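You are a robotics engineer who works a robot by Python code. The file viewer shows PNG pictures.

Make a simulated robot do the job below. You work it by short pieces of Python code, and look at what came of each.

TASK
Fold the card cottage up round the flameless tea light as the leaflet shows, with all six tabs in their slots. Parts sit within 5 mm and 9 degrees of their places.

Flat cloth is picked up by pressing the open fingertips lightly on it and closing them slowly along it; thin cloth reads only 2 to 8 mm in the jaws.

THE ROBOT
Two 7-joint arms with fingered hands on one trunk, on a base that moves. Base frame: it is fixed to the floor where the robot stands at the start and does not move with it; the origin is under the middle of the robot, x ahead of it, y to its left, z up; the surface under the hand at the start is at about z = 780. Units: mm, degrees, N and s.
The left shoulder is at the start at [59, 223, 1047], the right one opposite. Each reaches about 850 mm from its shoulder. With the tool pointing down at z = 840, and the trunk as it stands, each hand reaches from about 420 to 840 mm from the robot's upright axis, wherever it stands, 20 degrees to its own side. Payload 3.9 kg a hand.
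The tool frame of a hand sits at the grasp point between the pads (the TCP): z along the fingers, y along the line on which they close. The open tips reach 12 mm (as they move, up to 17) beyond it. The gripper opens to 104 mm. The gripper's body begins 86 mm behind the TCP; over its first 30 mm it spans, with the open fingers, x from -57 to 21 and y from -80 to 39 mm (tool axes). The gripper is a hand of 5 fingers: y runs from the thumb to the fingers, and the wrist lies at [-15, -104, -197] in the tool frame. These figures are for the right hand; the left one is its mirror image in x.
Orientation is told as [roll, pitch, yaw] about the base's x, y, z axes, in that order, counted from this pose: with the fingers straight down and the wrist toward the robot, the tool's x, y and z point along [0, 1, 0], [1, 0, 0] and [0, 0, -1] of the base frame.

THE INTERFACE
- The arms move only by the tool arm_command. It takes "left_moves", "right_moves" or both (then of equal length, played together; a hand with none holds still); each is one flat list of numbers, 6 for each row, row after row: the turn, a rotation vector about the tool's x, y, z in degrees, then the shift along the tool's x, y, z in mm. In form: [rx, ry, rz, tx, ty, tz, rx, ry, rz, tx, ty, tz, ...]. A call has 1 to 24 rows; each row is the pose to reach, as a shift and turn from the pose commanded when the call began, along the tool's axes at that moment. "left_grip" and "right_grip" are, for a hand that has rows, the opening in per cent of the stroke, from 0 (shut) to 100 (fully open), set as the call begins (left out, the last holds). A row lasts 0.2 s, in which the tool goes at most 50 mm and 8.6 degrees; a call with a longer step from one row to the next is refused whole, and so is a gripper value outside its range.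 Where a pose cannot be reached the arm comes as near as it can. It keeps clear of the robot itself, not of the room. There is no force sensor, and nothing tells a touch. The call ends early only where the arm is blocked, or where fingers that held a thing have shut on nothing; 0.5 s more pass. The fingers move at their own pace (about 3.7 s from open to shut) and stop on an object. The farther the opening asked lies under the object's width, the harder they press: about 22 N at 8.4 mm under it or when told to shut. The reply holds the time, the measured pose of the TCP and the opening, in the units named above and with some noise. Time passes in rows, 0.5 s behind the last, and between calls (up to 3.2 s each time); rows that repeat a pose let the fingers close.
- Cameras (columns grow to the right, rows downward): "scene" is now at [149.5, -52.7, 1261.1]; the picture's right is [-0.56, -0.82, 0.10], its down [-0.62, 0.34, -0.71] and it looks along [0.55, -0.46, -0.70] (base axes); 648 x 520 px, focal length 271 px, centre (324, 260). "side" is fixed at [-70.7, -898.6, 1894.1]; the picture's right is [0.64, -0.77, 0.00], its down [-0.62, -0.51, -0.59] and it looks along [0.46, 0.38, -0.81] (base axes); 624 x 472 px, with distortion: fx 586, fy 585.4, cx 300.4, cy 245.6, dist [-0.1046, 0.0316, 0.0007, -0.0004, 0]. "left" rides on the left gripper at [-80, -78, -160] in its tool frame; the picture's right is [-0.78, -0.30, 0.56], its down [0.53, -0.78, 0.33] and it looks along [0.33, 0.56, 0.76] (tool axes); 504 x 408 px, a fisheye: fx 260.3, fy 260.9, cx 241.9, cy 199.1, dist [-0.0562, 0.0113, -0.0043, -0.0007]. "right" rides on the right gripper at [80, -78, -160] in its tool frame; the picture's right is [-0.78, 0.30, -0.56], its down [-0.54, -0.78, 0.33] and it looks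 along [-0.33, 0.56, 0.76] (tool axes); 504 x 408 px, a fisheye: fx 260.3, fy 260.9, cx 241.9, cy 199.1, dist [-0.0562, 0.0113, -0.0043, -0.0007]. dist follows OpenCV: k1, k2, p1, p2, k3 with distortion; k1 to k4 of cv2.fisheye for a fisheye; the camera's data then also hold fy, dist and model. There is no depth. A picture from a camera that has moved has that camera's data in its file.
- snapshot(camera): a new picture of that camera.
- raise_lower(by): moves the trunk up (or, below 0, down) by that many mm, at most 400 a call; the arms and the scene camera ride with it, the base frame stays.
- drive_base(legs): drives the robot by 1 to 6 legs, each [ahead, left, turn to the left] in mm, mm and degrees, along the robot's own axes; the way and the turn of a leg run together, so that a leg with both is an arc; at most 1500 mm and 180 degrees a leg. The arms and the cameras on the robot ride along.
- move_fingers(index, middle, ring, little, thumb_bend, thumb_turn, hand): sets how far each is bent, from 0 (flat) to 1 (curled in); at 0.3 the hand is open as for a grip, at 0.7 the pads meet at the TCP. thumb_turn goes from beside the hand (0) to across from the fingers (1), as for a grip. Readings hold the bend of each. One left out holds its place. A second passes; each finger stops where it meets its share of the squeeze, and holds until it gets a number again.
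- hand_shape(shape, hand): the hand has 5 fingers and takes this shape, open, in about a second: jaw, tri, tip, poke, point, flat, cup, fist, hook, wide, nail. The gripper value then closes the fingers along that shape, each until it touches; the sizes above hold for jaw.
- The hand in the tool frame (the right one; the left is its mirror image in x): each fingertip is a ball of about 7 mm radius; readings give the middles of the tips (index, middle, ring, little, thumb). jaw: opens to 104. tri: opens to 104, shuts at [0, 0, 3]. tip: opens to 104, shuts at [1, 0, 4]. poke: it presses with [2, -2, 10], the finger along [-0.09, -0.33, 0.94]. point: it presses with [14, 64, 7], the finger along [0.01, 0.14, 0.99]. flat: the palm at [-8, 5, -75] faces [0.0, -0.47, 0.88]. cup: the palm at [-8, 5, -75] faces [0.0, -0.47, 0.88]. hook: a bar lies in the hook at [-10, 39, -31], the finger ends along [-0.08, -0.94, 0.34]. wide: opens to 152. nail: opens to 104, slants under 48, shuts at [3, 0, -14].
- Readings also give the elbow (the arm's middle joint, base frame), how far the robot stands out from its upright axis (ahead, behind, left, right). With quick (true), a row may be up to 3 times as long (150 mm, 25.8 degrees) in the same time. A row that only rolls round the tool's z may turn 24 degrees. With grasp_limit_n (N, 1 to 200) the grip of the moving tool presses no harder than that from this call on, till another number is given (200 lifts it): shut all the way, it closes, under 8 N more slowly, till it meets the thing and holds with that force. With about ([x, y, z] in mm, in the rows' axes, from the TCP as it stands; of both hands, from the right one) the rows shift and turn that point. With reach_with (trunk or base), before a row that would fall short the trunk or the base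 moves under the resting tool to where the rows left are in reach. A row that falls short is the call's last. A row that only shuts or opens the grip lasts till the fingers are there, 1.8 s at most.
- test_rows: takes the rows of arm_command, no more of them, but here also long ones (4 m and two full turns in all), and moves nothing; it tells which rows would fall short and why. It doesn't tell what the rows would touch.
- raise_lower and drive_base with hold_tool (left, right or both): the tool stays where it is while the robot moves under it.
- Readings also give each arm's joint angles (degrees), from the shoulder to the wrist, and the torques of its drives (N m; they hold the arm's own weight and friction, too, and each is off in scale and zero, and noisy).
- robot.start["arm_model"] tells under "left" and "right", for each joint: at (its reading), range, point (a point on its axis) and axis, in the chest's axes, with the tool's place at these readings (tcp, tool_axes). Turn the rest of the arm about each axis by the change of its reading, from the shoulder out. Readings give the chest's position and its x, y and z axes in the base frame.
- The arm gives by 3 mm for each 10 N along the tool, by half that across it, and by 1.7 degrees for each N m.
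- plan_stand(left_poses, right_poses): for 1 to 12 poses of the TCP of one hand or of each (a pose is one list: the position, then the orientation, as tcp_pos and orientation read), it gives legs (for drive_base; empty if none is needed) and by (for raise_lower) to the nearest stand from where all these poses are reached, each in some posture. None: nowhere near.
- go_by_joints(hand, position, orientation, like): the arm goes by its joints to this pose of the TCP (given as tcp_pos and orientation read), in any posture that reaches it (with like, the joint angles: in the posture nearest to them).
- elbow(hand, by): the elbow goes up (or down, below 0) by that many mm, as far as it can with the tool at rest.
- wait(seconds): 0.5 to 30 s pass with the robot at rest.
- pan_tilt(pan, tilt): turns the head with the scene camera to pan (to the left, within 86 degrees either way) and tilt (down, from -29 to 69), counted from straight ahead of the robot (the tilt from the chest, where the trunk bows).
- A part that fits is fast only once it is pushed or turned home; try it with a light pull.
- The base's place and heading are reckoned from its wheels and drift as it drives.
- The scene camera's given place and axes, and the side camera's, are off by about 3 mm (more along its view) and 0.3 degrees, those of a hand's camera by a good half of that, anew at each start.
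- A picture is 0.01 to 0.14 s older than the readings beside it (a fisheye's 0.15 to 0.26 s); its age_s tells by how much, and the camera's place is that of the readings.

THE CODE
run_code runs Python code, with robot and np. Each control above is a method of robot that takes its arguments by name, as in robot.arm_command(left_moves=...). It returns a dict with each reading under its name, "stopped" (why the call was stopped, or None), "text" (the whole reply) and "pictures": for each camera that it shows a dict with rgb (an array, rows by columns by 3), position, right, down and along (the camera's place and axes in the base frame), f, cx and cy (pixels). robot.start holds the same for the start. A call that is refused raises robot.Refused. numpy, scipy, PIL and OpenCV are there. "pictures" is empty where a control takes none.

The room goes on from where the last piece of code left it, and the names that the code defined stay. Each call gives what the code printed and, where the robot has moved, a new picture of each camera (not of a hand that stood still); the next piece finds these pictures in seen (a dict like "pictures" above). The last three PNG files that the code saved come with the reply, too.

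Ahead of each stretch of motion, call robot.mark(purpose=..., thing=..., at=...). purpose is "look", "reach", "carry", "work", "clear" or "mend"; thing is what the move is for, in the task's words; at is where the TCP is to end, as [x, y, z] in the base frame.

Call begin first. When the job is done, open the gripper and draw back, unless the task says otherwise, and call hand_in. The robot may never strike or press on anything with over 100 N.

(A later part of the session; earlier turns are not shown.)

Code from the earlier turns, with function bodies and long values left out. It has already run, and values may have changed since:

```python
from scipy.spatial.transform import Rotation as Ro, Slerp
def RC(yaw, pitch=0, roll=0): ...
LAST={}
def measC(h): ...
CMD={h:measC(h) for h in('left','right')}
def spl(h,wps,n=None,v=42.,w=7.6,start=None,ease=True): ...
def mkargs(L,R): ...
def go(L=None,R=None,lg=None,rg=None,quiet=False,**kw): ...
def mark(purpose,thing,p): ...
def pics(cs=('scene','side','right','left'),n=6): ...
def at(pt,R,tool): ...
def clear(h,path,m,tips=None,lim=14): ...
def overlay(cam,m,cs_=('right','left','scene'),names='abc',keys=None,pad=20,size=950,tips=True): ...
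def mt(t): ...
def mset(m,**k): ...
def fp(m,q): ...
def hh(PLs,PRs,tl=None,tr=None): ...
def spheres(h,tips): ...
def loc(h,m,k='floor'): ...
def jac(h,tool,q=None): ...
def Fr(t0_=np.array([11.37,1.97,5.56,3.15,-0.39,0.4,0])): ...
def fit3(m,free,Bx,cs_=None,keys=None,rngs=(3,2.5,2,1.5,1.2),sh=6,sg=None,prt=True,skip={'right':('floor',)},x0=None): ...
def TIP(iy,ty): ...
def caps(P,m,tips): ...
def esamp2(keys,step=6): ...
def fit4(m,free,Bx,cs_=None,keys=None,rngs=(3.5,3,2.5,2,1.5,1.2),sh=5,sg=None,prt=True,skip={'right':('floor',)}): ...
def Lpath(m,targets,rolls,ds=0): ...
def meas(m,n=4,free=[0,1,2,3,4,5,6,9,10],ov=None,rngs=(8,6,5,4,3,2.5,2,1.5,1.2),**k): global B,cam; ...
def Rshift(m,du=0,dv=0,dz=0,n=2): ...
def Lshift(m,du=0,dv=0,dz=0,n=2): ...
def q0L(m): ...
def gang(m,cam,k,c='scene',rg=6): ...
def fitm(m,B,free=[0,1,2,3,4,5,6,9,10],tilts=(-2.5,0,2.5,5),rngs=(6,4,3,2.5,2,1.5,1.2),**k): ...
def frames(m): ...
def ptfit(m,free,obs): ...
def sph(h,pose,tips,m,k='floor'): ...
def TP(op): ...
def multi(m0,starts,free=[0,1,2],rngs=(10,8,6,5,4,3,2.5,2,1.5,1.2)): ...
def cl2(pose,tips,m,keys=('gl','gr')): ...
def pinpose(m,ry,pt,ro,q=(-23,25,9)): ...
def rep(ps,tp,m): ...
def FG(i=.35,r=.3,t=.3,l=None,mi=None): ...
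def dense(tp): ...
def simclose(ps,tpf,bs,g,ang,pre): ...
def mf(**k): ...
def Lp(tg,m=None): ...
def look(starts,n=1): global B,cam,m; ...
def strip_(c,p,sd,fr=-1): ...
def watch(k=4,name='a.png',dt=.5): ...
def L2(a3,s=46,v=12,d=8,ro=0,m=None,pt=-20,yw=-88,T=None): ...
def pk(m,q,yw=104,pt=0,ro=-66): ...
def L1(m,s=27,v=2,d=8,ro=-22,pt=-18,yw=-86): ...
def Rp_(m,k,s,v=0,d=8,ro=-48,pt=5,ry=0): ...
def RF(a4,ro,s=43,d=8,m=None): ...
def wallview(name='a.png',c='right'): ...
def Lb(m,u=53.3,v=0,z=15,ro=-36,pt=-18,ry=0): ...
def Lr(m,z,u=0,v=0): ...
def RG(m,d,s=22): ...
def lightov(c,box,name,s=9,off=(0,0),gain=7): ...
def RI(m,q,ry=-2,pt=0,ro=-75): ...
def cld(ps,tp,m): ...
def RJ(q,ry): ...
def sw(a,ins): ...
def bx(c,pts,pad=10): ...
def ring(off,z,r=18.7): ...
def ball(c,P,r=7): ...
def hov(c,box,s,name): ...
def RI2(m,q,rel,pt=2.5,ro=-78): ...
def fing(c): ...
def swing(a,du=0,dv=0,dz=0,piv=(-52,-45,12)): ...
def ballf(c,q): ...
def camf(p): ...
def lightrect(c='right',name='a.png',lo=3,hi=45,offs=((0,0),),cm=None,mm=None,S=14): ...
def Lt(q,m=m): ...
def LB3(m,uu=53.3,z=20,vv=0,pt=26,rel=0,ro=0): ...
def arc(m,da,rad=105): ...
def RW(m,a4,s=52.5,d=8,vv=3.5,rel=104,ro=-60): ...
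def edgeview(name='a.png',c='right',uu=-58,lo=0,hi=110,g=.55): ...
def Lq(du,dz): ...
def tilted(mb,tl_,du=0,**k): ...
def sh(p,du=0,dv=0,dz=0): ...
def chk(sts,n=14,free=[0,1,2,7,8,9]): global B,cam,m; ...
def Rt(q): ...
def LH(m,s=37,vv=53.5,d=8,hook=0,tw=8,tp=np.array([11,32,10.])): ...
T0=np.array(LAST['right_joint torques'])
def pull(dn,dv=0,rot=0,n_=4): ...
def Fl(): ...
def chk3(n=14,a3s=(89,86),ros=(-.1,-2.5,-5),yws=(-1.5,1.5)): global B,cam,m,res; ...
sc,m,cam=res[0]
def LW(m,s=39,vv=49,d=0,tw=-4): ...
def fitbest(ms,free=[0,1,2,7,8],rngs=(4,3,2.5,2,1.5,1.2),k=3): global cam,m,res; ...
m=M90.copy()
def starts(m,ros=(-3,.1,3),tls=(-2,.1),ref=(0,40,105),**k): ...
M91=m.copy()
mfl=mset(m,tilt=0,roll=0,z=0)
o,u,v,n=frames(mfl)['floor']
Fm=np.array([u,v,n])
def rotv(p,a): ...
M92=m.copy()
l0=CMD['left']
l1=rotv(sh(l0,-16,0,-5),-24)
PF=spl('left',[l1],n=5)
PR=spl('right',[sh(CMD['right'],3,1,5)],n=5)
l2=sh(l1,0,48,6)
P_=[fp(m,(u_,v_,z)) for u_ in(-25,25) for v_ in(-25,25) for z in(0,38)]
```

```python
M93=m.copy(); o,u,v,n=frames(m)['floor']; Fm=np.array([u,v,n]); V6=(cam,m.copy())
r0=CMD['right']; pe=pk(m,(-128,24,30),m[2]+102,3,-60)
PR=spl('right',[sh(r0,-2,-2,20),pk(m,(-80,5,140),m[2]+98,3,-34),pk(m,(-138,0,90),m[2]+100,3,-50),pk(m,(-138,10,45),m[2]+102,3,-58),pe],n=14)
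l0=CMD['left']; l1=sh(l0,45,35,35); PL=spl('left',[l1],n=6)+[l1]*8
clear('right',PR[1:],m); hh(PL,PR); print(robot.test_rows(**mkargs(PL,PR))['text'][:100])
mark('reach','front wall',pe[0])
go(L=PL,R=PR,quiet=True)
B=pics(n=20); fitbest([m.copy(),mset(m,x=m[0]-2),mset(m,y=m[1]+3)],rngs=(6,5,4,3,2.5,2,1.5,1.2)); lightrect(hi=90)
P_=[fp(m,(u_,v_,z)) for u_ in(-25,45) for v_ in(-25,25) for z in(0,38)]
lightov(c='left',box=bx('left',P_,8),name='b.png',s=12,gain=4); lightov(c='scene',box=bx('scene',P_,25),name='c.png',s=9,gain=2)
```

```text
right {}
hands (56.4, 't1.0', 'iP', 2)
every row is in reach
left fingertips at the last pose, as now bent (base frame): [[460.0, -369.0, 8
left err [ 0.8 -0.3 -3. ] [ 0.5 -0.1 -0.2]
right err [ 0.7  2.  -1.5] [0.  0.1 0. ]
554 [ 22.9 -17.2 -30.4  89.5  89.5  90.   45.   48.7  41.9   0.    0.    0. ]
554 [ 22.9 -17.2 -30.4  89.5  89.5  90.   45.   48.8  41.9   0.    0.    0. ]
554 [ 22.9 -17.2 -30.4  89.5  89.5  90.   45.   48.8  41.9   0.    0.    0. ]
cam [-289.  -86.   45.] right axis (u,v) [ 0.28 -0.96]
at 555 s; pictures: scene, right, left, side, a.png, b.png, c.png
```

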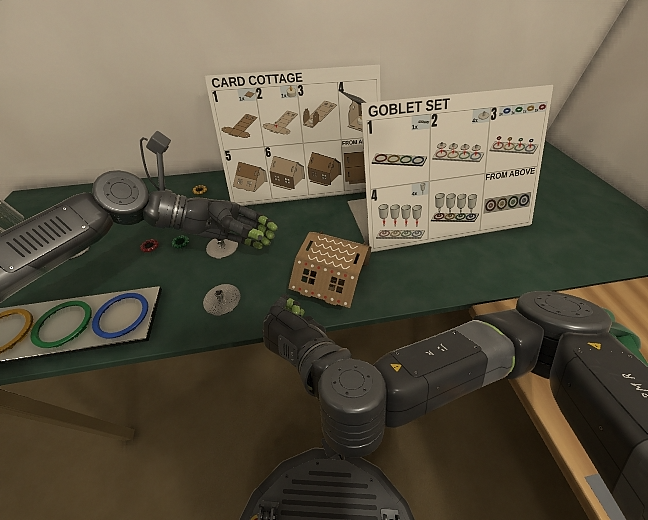

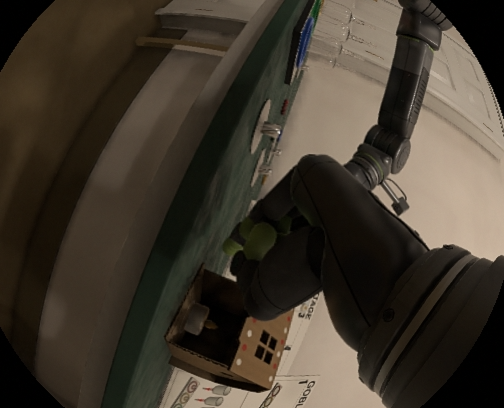

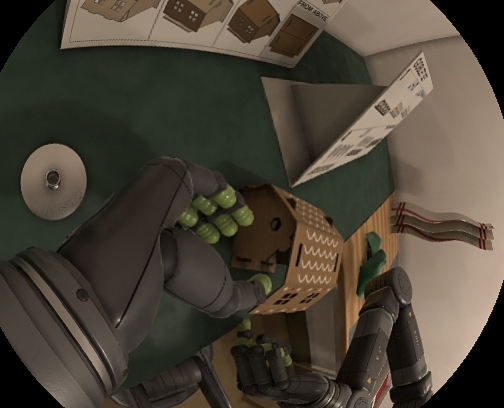

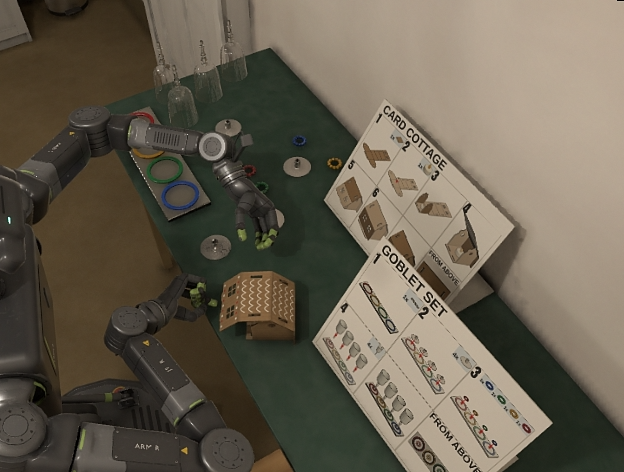

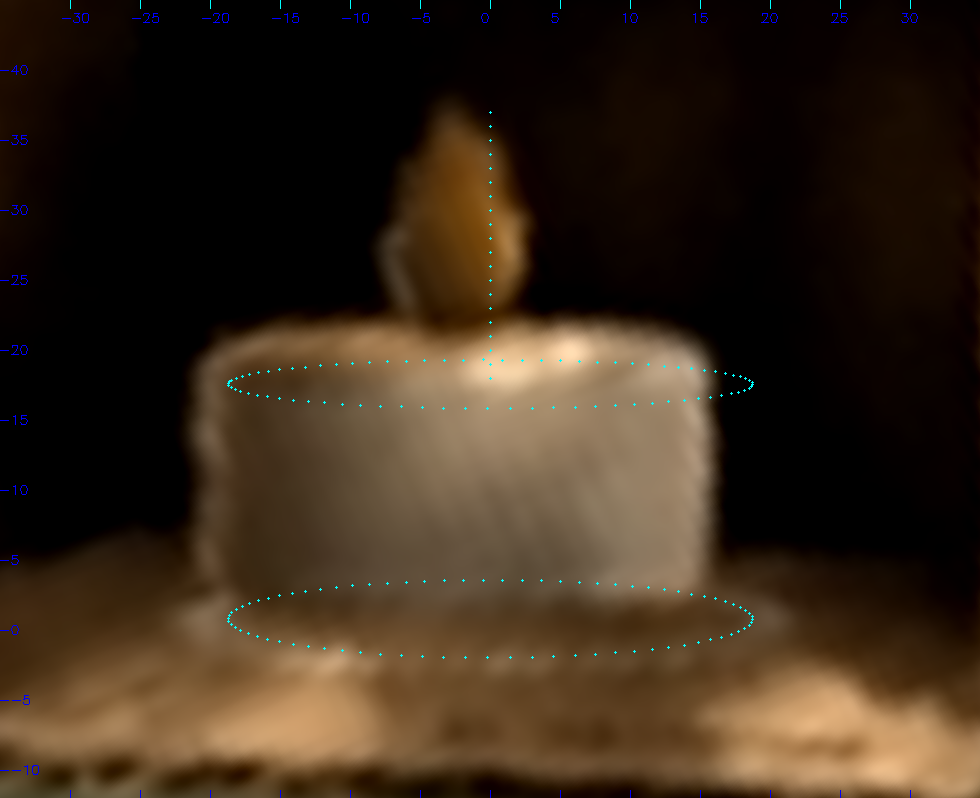

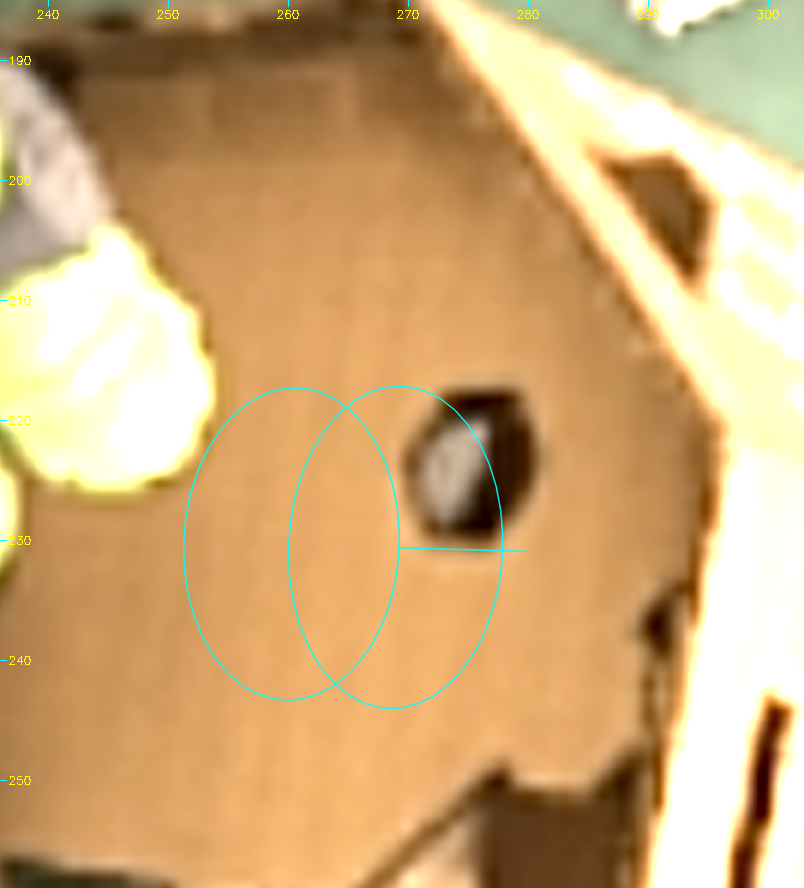

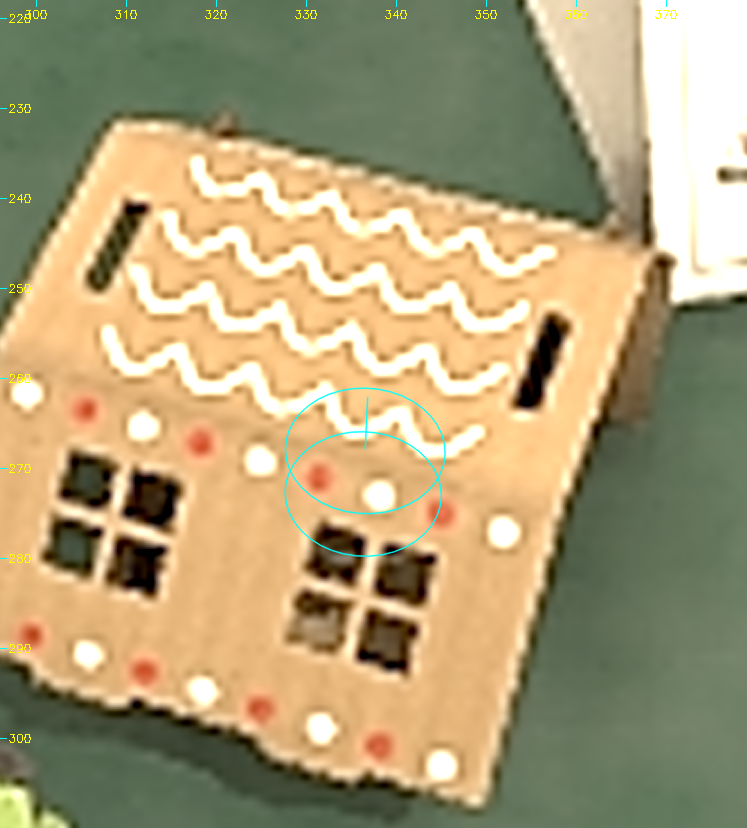

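```python
M94=m.copy(); V7=(cam,m.copy()); LO=(18.5,7); o,u,v,n=frames(m)['floor']; Fm=np.array([u,v,n])
TH=np.array([0,-39.5,3.]); tl6=np.array([[-6,39,4],[11,39,4],[28,40,0],[43,40,-13],TH])
def LV(m,a3,s,d=9,pt=0,vv=-3,rel=0):
    o2,u2,v2,n2=frames(mset(m,a3=a3))['r2']; return at(o2+s*u2+vv*frames(m)['floor'][2]-d*n2,RC(m[2]+rel,pt,0),TH)
pv=LV(m,48.7,53,20,pt=6); l0=CMD['left']; Rm=Slerp([0,1],Ro.from_matrix([l0[1],pv[1]]))
PL=spl('left',[(fp(m,(-25,85,140)),Rm(.45).as_matrix()),(fp(m,(-12,20,142)),Rm(.88).as_matrix()),pv]); print(len(PL))
clear('left',PL,m,tl6); hh(PL+[LV(m,91,47)],[CMD['right']]*len(PL)+[pk(m,(-55,0,14),m[2]+104,3,-60)],tl6); clear('left',[LV(m,91,47)],mset(m,a3=91,a4=44),tl6)
print(robot.test_rows(**mkargs(PL+[LV(m,70,50),LV(m,91,47)],None))['text'][:60])
mark('reach','roof',pv[0])
go(L=PL,lg=61,quiet=True,grasp_limit_n=200); print(LAST['left_fingertips'])
B=pics(n=6); fitbest([m.copy()]); print(loc('left',m,'r2')[4],loc('left',m,'r1')[:3]); overlay(cam,m,cs_=('left',),names='b',pad=30)
```

```text
14
left {'r2': (10.5, 't1.0', 13), 'front': (13.1, 't1.0', 13)}
hands (15.0, 't1.0', 'lP', 14)
left {'gl': (7.0, 'lT', 0), 'back': (9.2, 'mT', 0), 'r1': (-0.3, 'iT', 0), 'r2': (-0.5, 't1.0', 0), 'front': (9.2, 't1.0', 0)}
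every row is in reach
left fingertips at the last pose, as n
left err [-1.8 -1.3 -3.6] [ 0.5  0.1 -0.4]
[[-6.1, 38.2, 4.0], [10.5, 38.6, 4.4], [28.9, 39.5, -0.3], [43.1, 40.9, -12.0], [-0.3, -39.2, 1.8]]
400 [ 22.8 -16.1 -30.5  89.5  89.5  90.   45.   47.6  43.8   0.    0.    0. ]
[ 53.3  -6.1 -16.7] [[ 49.9 -12.3 -18.5]
 [ 49.4   4.3 -18.6]
 [ 51.6  22.7 -23. ]]
at 559 s; pictures: scene, left, side, b.png
```

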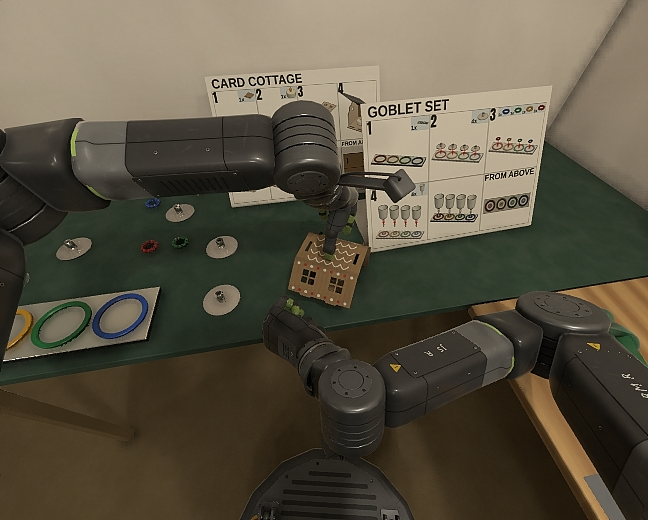

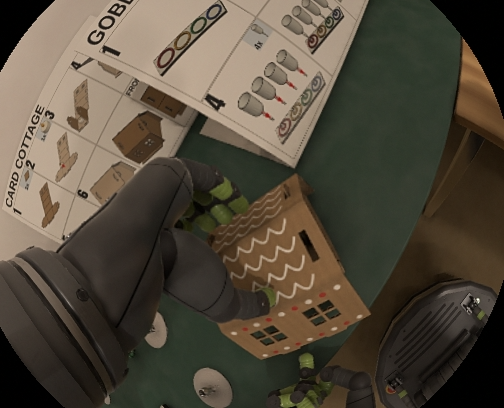

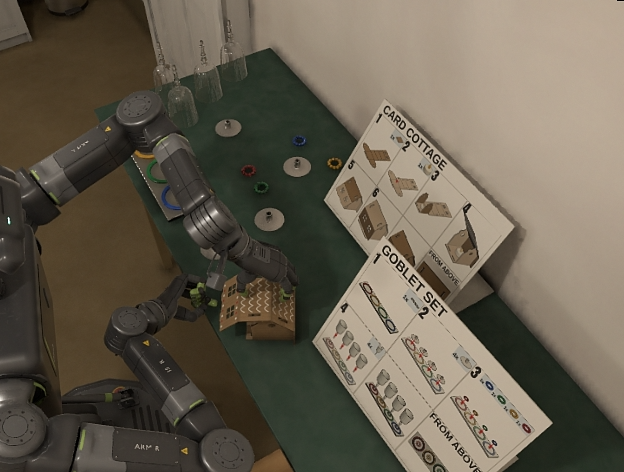

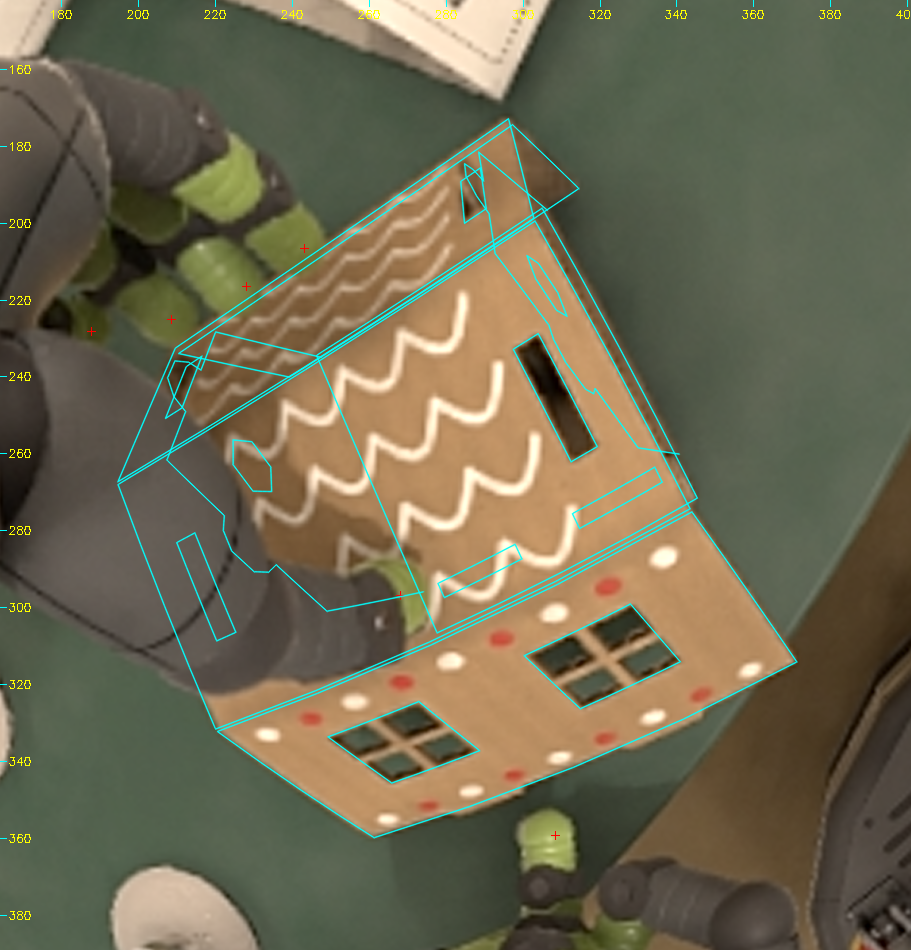

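```python
m=mset(M94,y=-16.7); M95=m.copy()
PL=spl('left',[LV(m,49,51.5,11,5,0),LV(m,60,50,10,3,0),LV(m,71,48.5,9.5,1.5,0),LV(m,81,47.2,9,0,0)],n=10); PL+=[PL[-1]]*3
pr=pk(m,(-80,0,15),m[2]+104,3,-60); r0=CMD['right']; pm_=pk(m,(-126,10,20),m[2]+103,3,-60)
PR=spl('right',[pm_],n=8,ease=False)+spl('right',[pr],n=5,start=pm_)
mark('work','roof',PL[-1][0])
go(L=PL,R=PR,quiet=True); print(LAST['left_fingertips']); T0=np.array(LAST['right_joint torques'])
B=pics(n=12); fitbest([mset(m,a3=a,a4=42,x=m[0]+d*u[0],y=m[1]+d*u[1]) for a in(77,81,85) for d in(0,4)],rngs=(6,5,4,3,2.5,2,1.5,1.2)); print(loc('left',m,'r2')[4],loc('left',m,'r1')[:3],loc('right',m)[0]); edgeview(); overlay(cam,m,cs_=('left','right'),names='bc',pad=30)
```

```text
left err [-1.9  0.1 -2.9] [ 0.5  0.2 -0.4]
right err [-0.  -0.8 -0.4] [ 0.  -0.2 -0. ]
[[-6.1, 38.2, 4.0], [9.6, 38.7, 3.8], [28.9, 39.5, -0.3], [43.1, 40.9, -12.0], [0.1, -40.1, 3.6]]
340 [ 23.6 -16.2 -30.5  89.5  89.5  90.   45.   79.9  43.7   0.    0.    0. ]
340 [ 23.6 -16.2 -30.5  89.5  89.5  90.   45.   79.9  43.7   0.    0.    0. ]
340 [ 23.6 -16.2 -30.5  89.5  89.5  90.   45.   79.9  43.7   0.    0.    0. ]
[51.4 -1.4 -7. ] [[23.3 -7.9 -5.3]
 [23.1  7.8 -5.9]
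 [25.4 27.  -9.5]] [-79.9  -1.6  13.8]
at 563 s; pictures: scene, right, left, side, a.png, b.png, c.png
```

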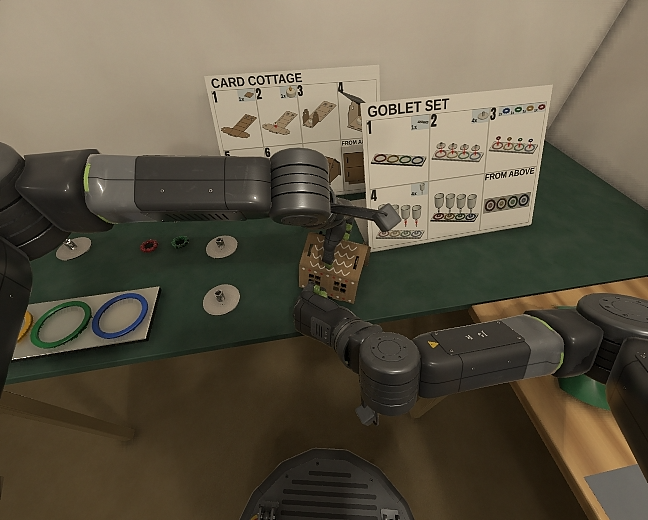

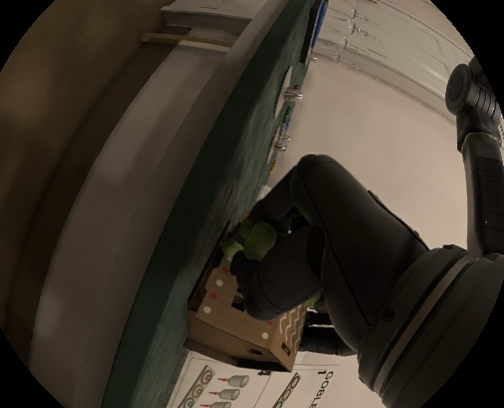

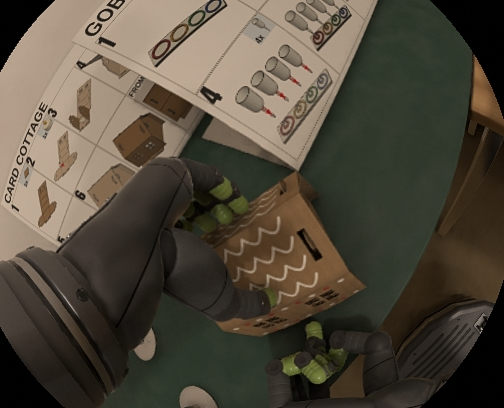

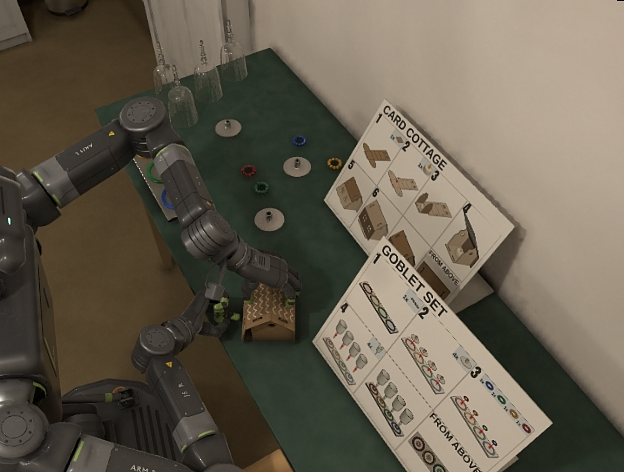

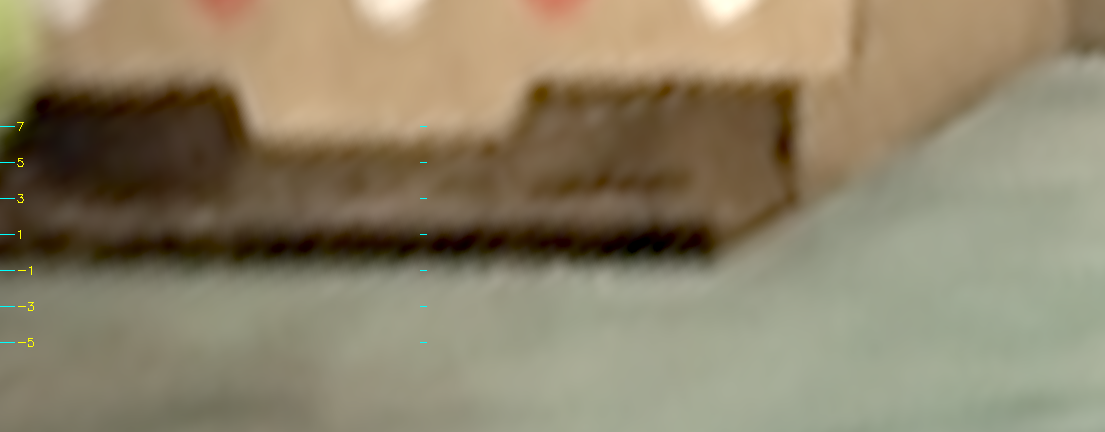

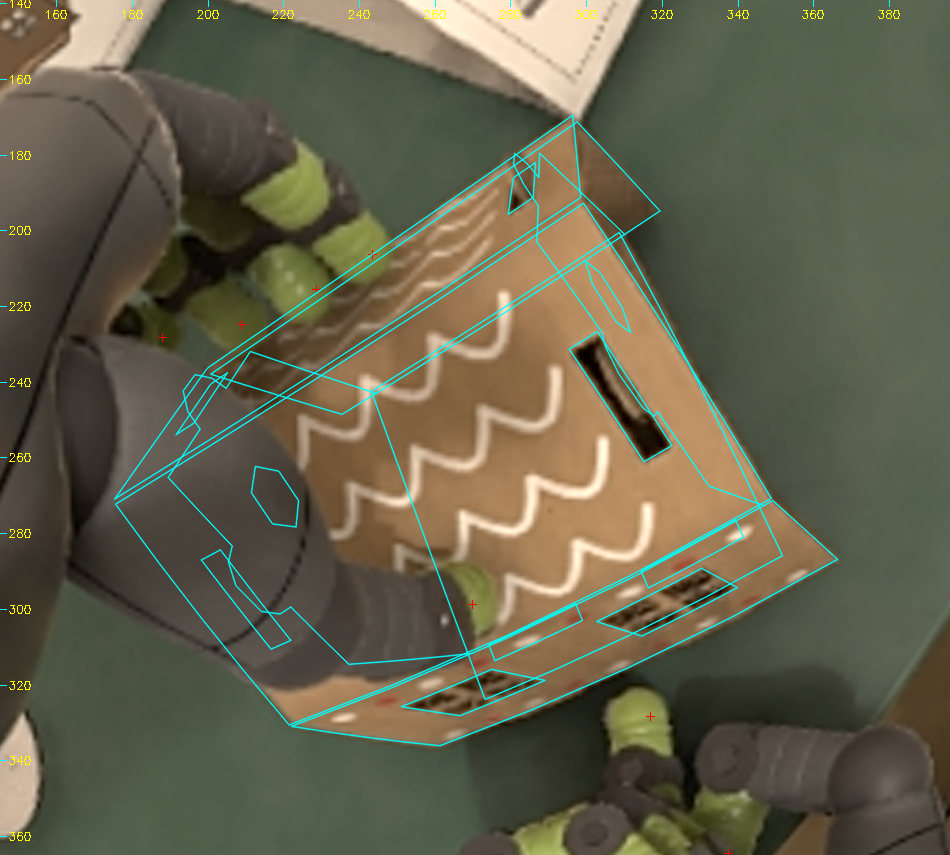

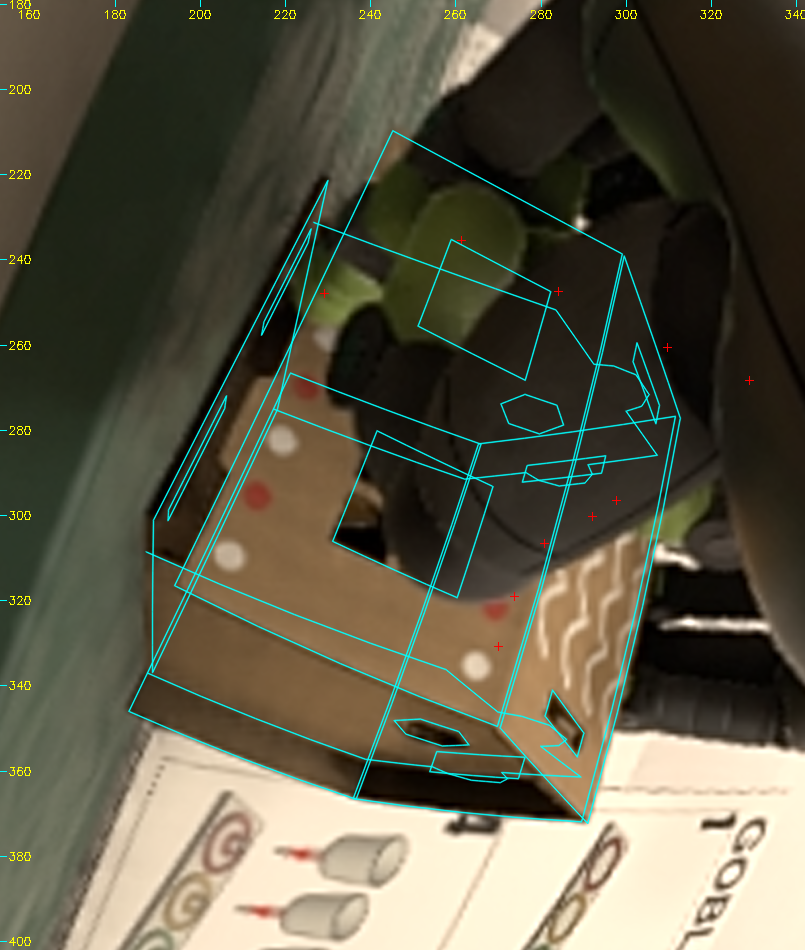

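```python
M96=m.copy(); o,u,v,n=frames(m)['floor']; Fm=np.array([u,v,n]); TL0=np.array(LAST['left_joint torques']); TM=np.zeros(3)
pr=pk(m,(-54.5,1,16),m[2]+104,3,-60)
mark('work','front wall',pr[0])
go(R=spl('right',[pr],n=5),quiet=True)
l0=CMD['left']; fc=l0[0]+l0[1]@np.array([0,39,4.]); l1=at(fc+[0,0,-2.5],RC(m[2],-5.5,0),(0,36.5,4))
mark('work','roof',l1[0])
go(L=spl('left',[l1],n=4),lg=56,quiet=True); print(LAST['left_opening'],Fr(T0),Fl())
B=pics(n=12); fitbest([mset(m,a3=a,a4=135-a,x=m[0]+d*u[0],y=m[1]+d*u[1]) for a in(86,90) for d in(0,3)],rngs=(6,5,4,3,2.5,2,1.5,1.2)); print(loc('left',m,'r2')[4],loc('left',m,'r1')[:3],loc('right',m)[0]); edgeview(uu=-47); overlay(cam,m,cs_=('left','right'),names='bc',pad=30)
```

```text
right err [-0.4  0.9 -1.5] [ 0.  -0.2  0.3]
left err [-3.1 -0.6  2.2] [ 0.4  0.2 -0.4]
57.7 [-1.2  0.3  0.2] [-2.   0.4  7.3]
273 [ 21.7 -16.5 -30.8  89.5  89.5  90.   45.   87.4  50.2   0.    0.    0. ]
273 [ 21.6 -16.5 -30.8  89.5  89.5  90.   45.   87.4  50.2   0.    0.    0. ]
272 [ 21.6 -16.5 -30.8  89.5  89.5  90.   45.   87.4  50.1   0.    0.    0. ]
[46.  -1.1 -6. ] [[23.  -7.4 -9.9]
 [24.3  9.2 -8. ]
 [29.2 25.7 -9.4]] [-53.2   3.4  14.1]
at 566 s; pictures: scene, right, left, side, a.png, b.png, c.png
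```

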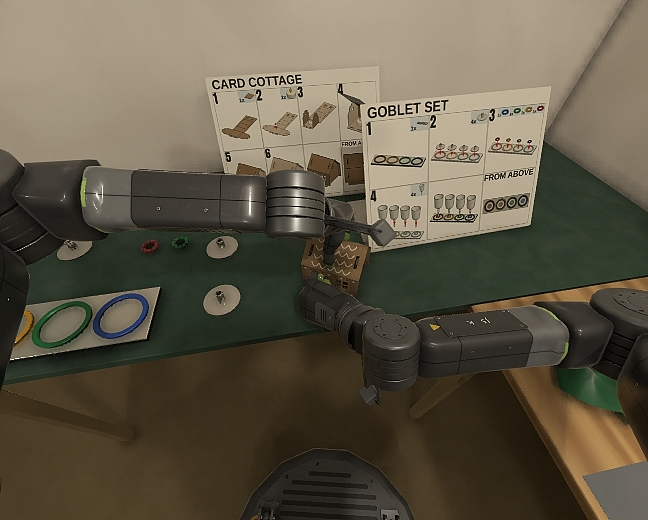

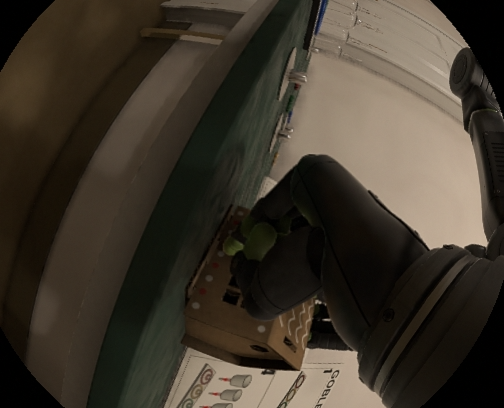

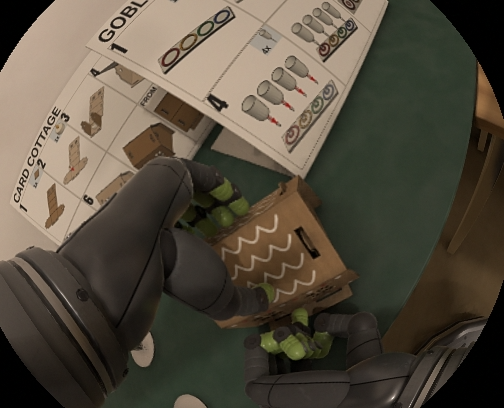

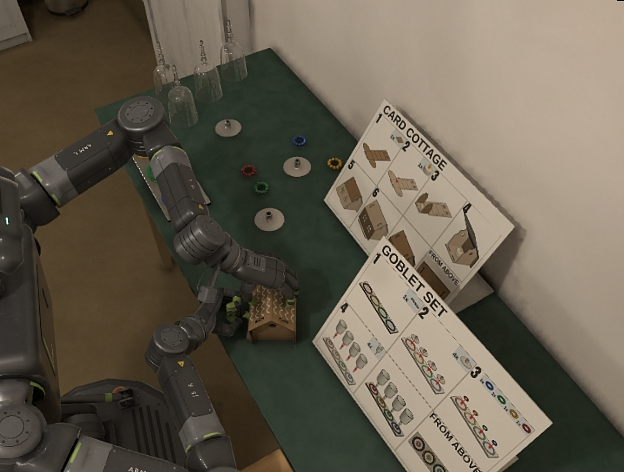

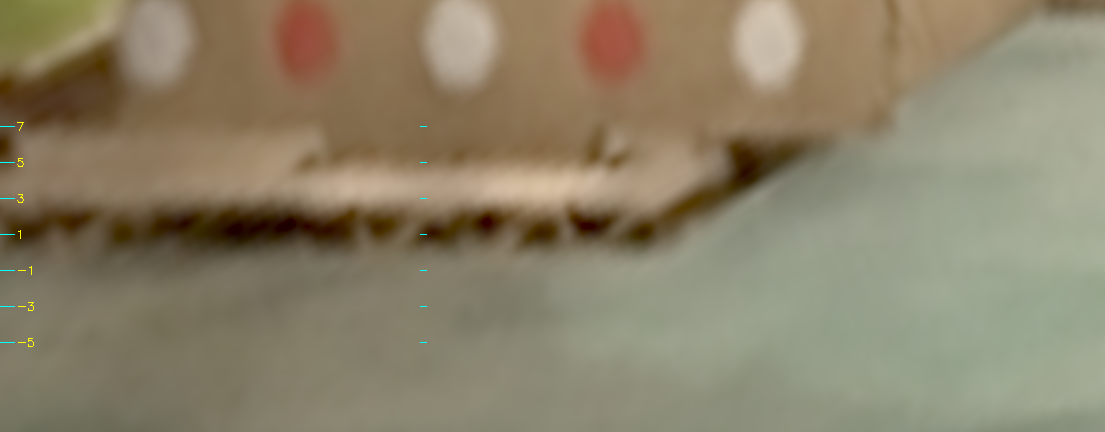

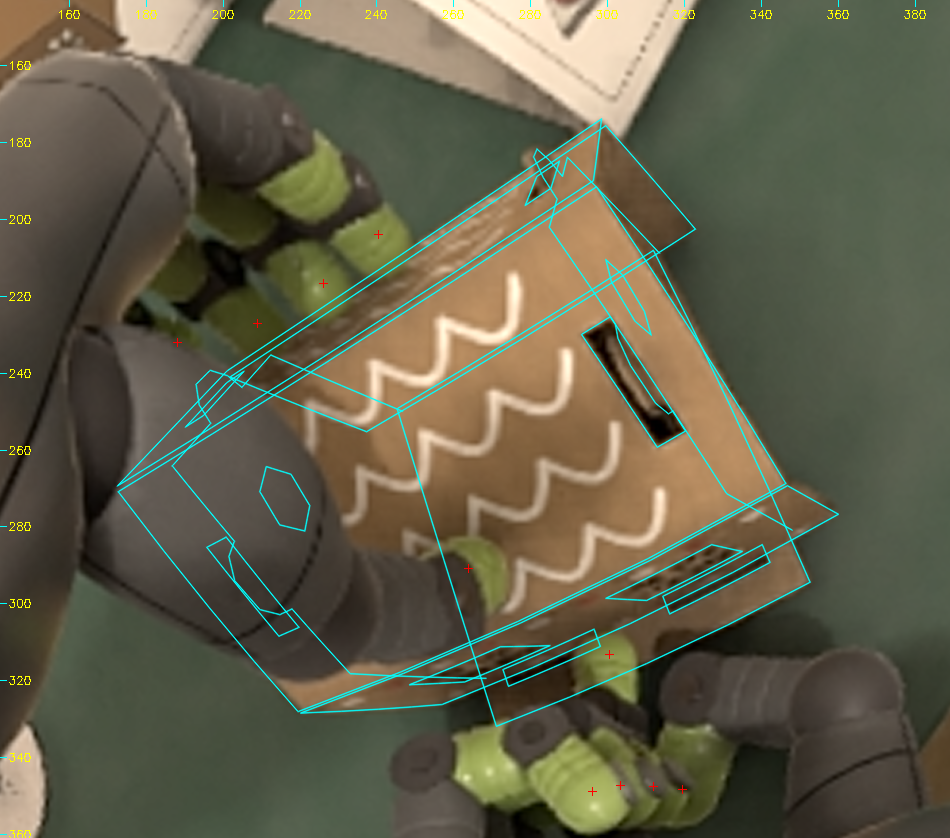

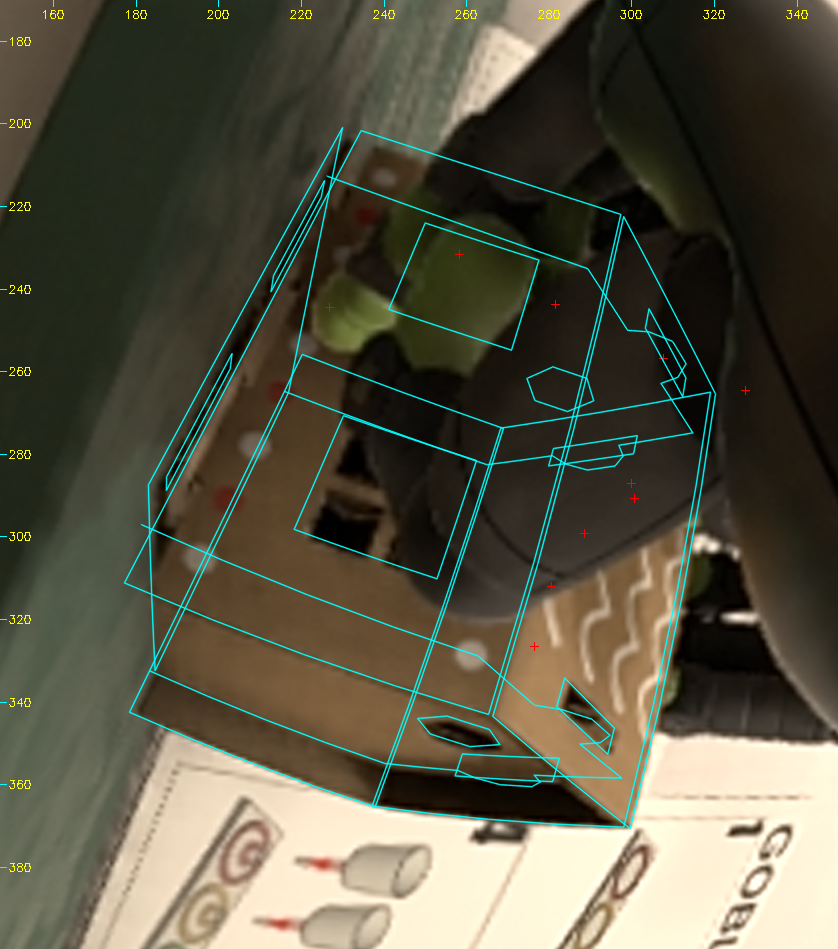

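```python
M97=m.copy()
l0=CMD['left']; fc=l0[0]+l0[1]@np.array([0,36.5,4.]); l1=at(fc-4*u+[0,0,-4],RC(m[2],-9,0),(0,36.5,4))
mark('work','roof',l1[0])
go(L=spl('left',[l1],n=4),R=spl('right',[sh(CMD['right'],-1,0,-2)],n=4),quiet=True); print(LAST['left_opening'],Fr(T0),Fl())
B=pics(n=16); fitbest([mset(m,a3=a,a4=135-a,tilt=tl_,x=m[0]+d*u[0],y=m[1]+d*u[1]) for a in(88,91) for d in(-3,0) for tl_ in(.1,-1.5)],free=[0,1,2,7,8,9,11],rngs=(5,4,3,2.5,2,1.5,1.2)); print(loc('left',m,'r2')[4],loc('left',m,'r1')[:3],loc('right',m)[0]); edgeview(uu=-47); overlay(cam,m,cs_=('left','right'),names='bc',pad=30)
```

```text
left err [-1.6 -0.9  7.3] [ 0.7  0.3 -0.4]
right err [0.4 0.7 0.3] [ 0.  -0.3  0.1]
59.6 [-1.  -0.   0.1] [-2.7  1.8 16. ]
263 [ 22.6 -16.7 -30.7  89.5  89.5  90.   45.   87.7  49.7   0.6   0.   -1.3]
263 [ 22.6 -16.7 -30.7  89.5  89.5  90.   45.   87.7  49.7   0.6   0.   -1.3]
263 [ 22.6 -16.7 -30.7  89.5  89.5  90.   45.   87.7  49.8   0.6   0.   -1.3]
[50.1  0.4 -5.6] [[25.8 -7.2 -9.1]
 [26.3  9.2 -8.8]
 [30.1 26.5 -8.5]] [-53.7   2.   15.3]
at 568 s; pictures: scene, left, side, a.png, b.png, c.png
```

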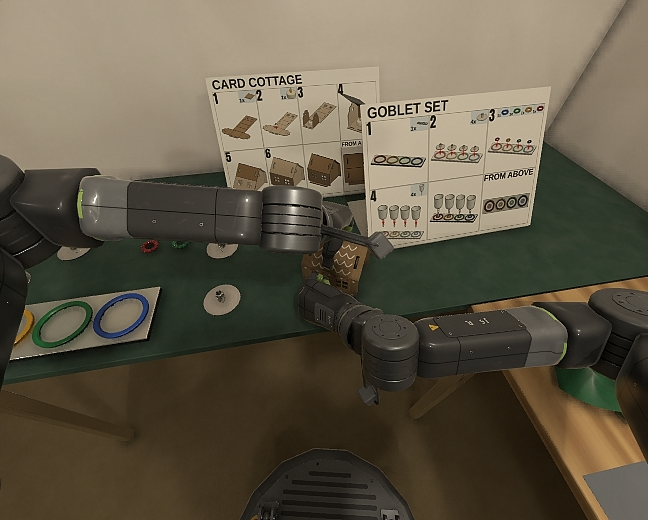

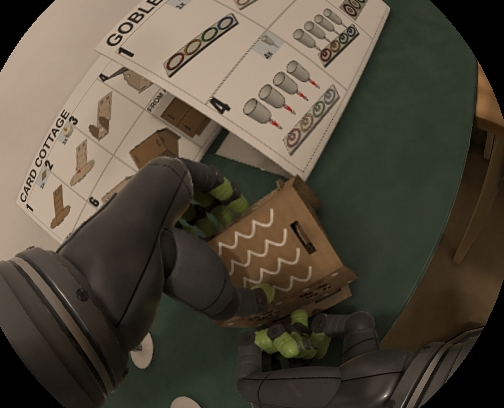

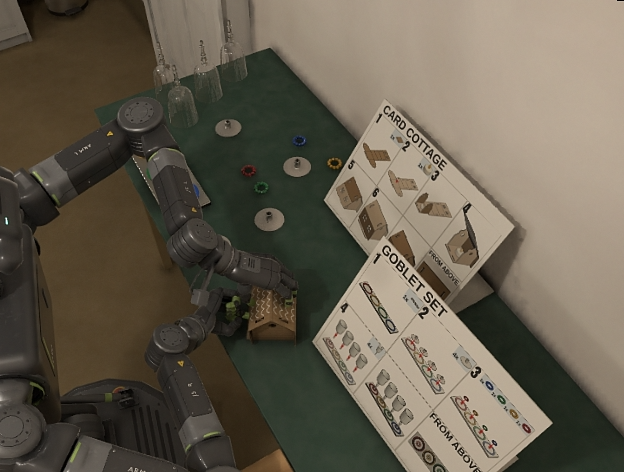

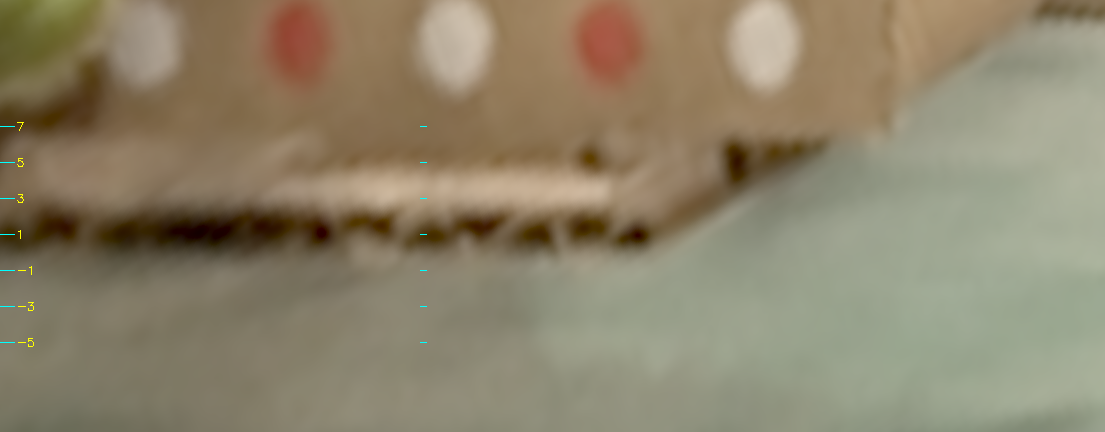

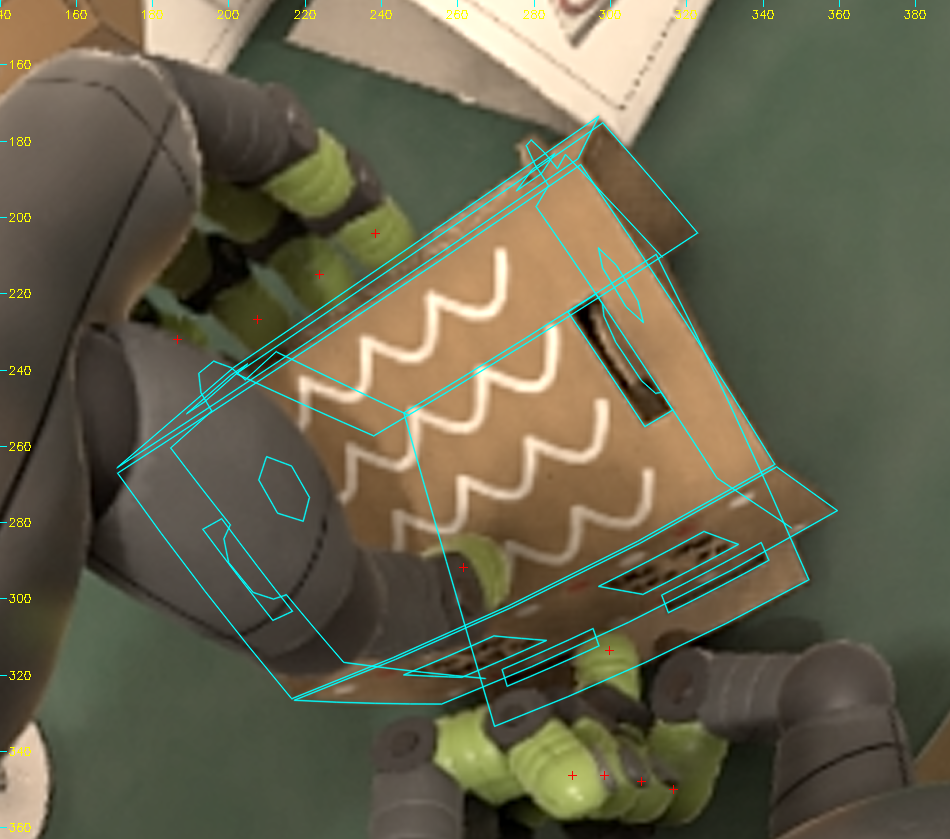

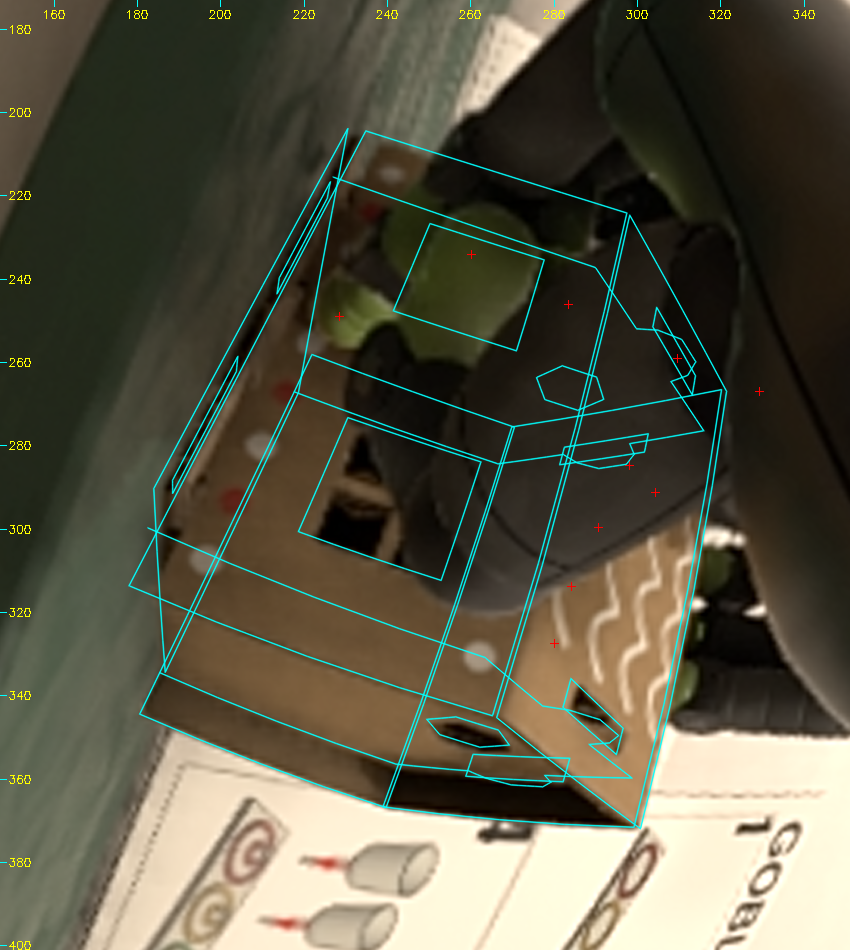

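```python
M98=m.copy()
fitbest([x for a in(89,90.5) for x in starts(mset(M98,tilt=0,z=0),ros=(.1,-1.5,-3),tls=(-.1,-1.5,-2.5),ref=(-20,0,85),a3=a,a4=135.5-a)],free=[0,1,2,7,8,9,10,11],rngs=(2.5,2,1.5,1.2),k=8)
print([fp(m,(a,b,-1))[2].round(1) for a,b in((-57,45),(-57,-45),(46,58),(46,-58))])
print(np.array(LAST['left_joint torques'])-TL0, LAST['left_fingertips'])
edgeview(uu=-47); overlay(cam,m,cs_=('side','right'),names='bc',pad=30)
```

```text
265 [ 22.5 -16.8 -30.7  89.5  89.5  90.   45.   87.7  49.8   0.6  -0.   -1.3]
263 [ 23.1 -16.8 -30.6  89.5  89.5  90.   45.   86.8  51.1   0.2  -0.   -1. ]
263 [ 22.6 -16.8 -30.7  89.5  89.5  90.   45.   87.7  49.7   0.6  -0.   -1.3]
262 [ 23.2 -16.8 -30.6  89.5  89.5  90.   45.   86.8  51.1   0.3  -0.   -1. ]
262 [ 23.4 -16.8 -30.7  89.5  89.5  90.   45.   86.9  51.    0.3   0.   -1. ]
261 [ 23.2 -16.8 -30.6  89.5  89.5  90.   45.   86.8  51.1   0.3  -0.   -1. ]
261 [ 23.2 -16.8 -30.6  89.5  89.5  90.   45.   86.9  51.    0.2  -0.   -1. ]
261 [ 23.3 -16.8 -30.7  89.5  89.5  90.   45.   87.   50.9   0.3   0.   -0.9]
[np.float64(-1.4), np.float64(-1.3), np.float64(-0.3), np.float64(-0.2)]
[-6.37 -0.91 -6.35 -0.24  1.27 -0.46 -0.24] [[-5.7, 38.3, 3.7], [10.7, 37.6, 3.6], [28.0, 34.9, 0.8], [42.2, 34.1, -11.5], [1.2, -36.0, 3.4]]
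at 568 s; pictures: a.png, b.png, c.png
```

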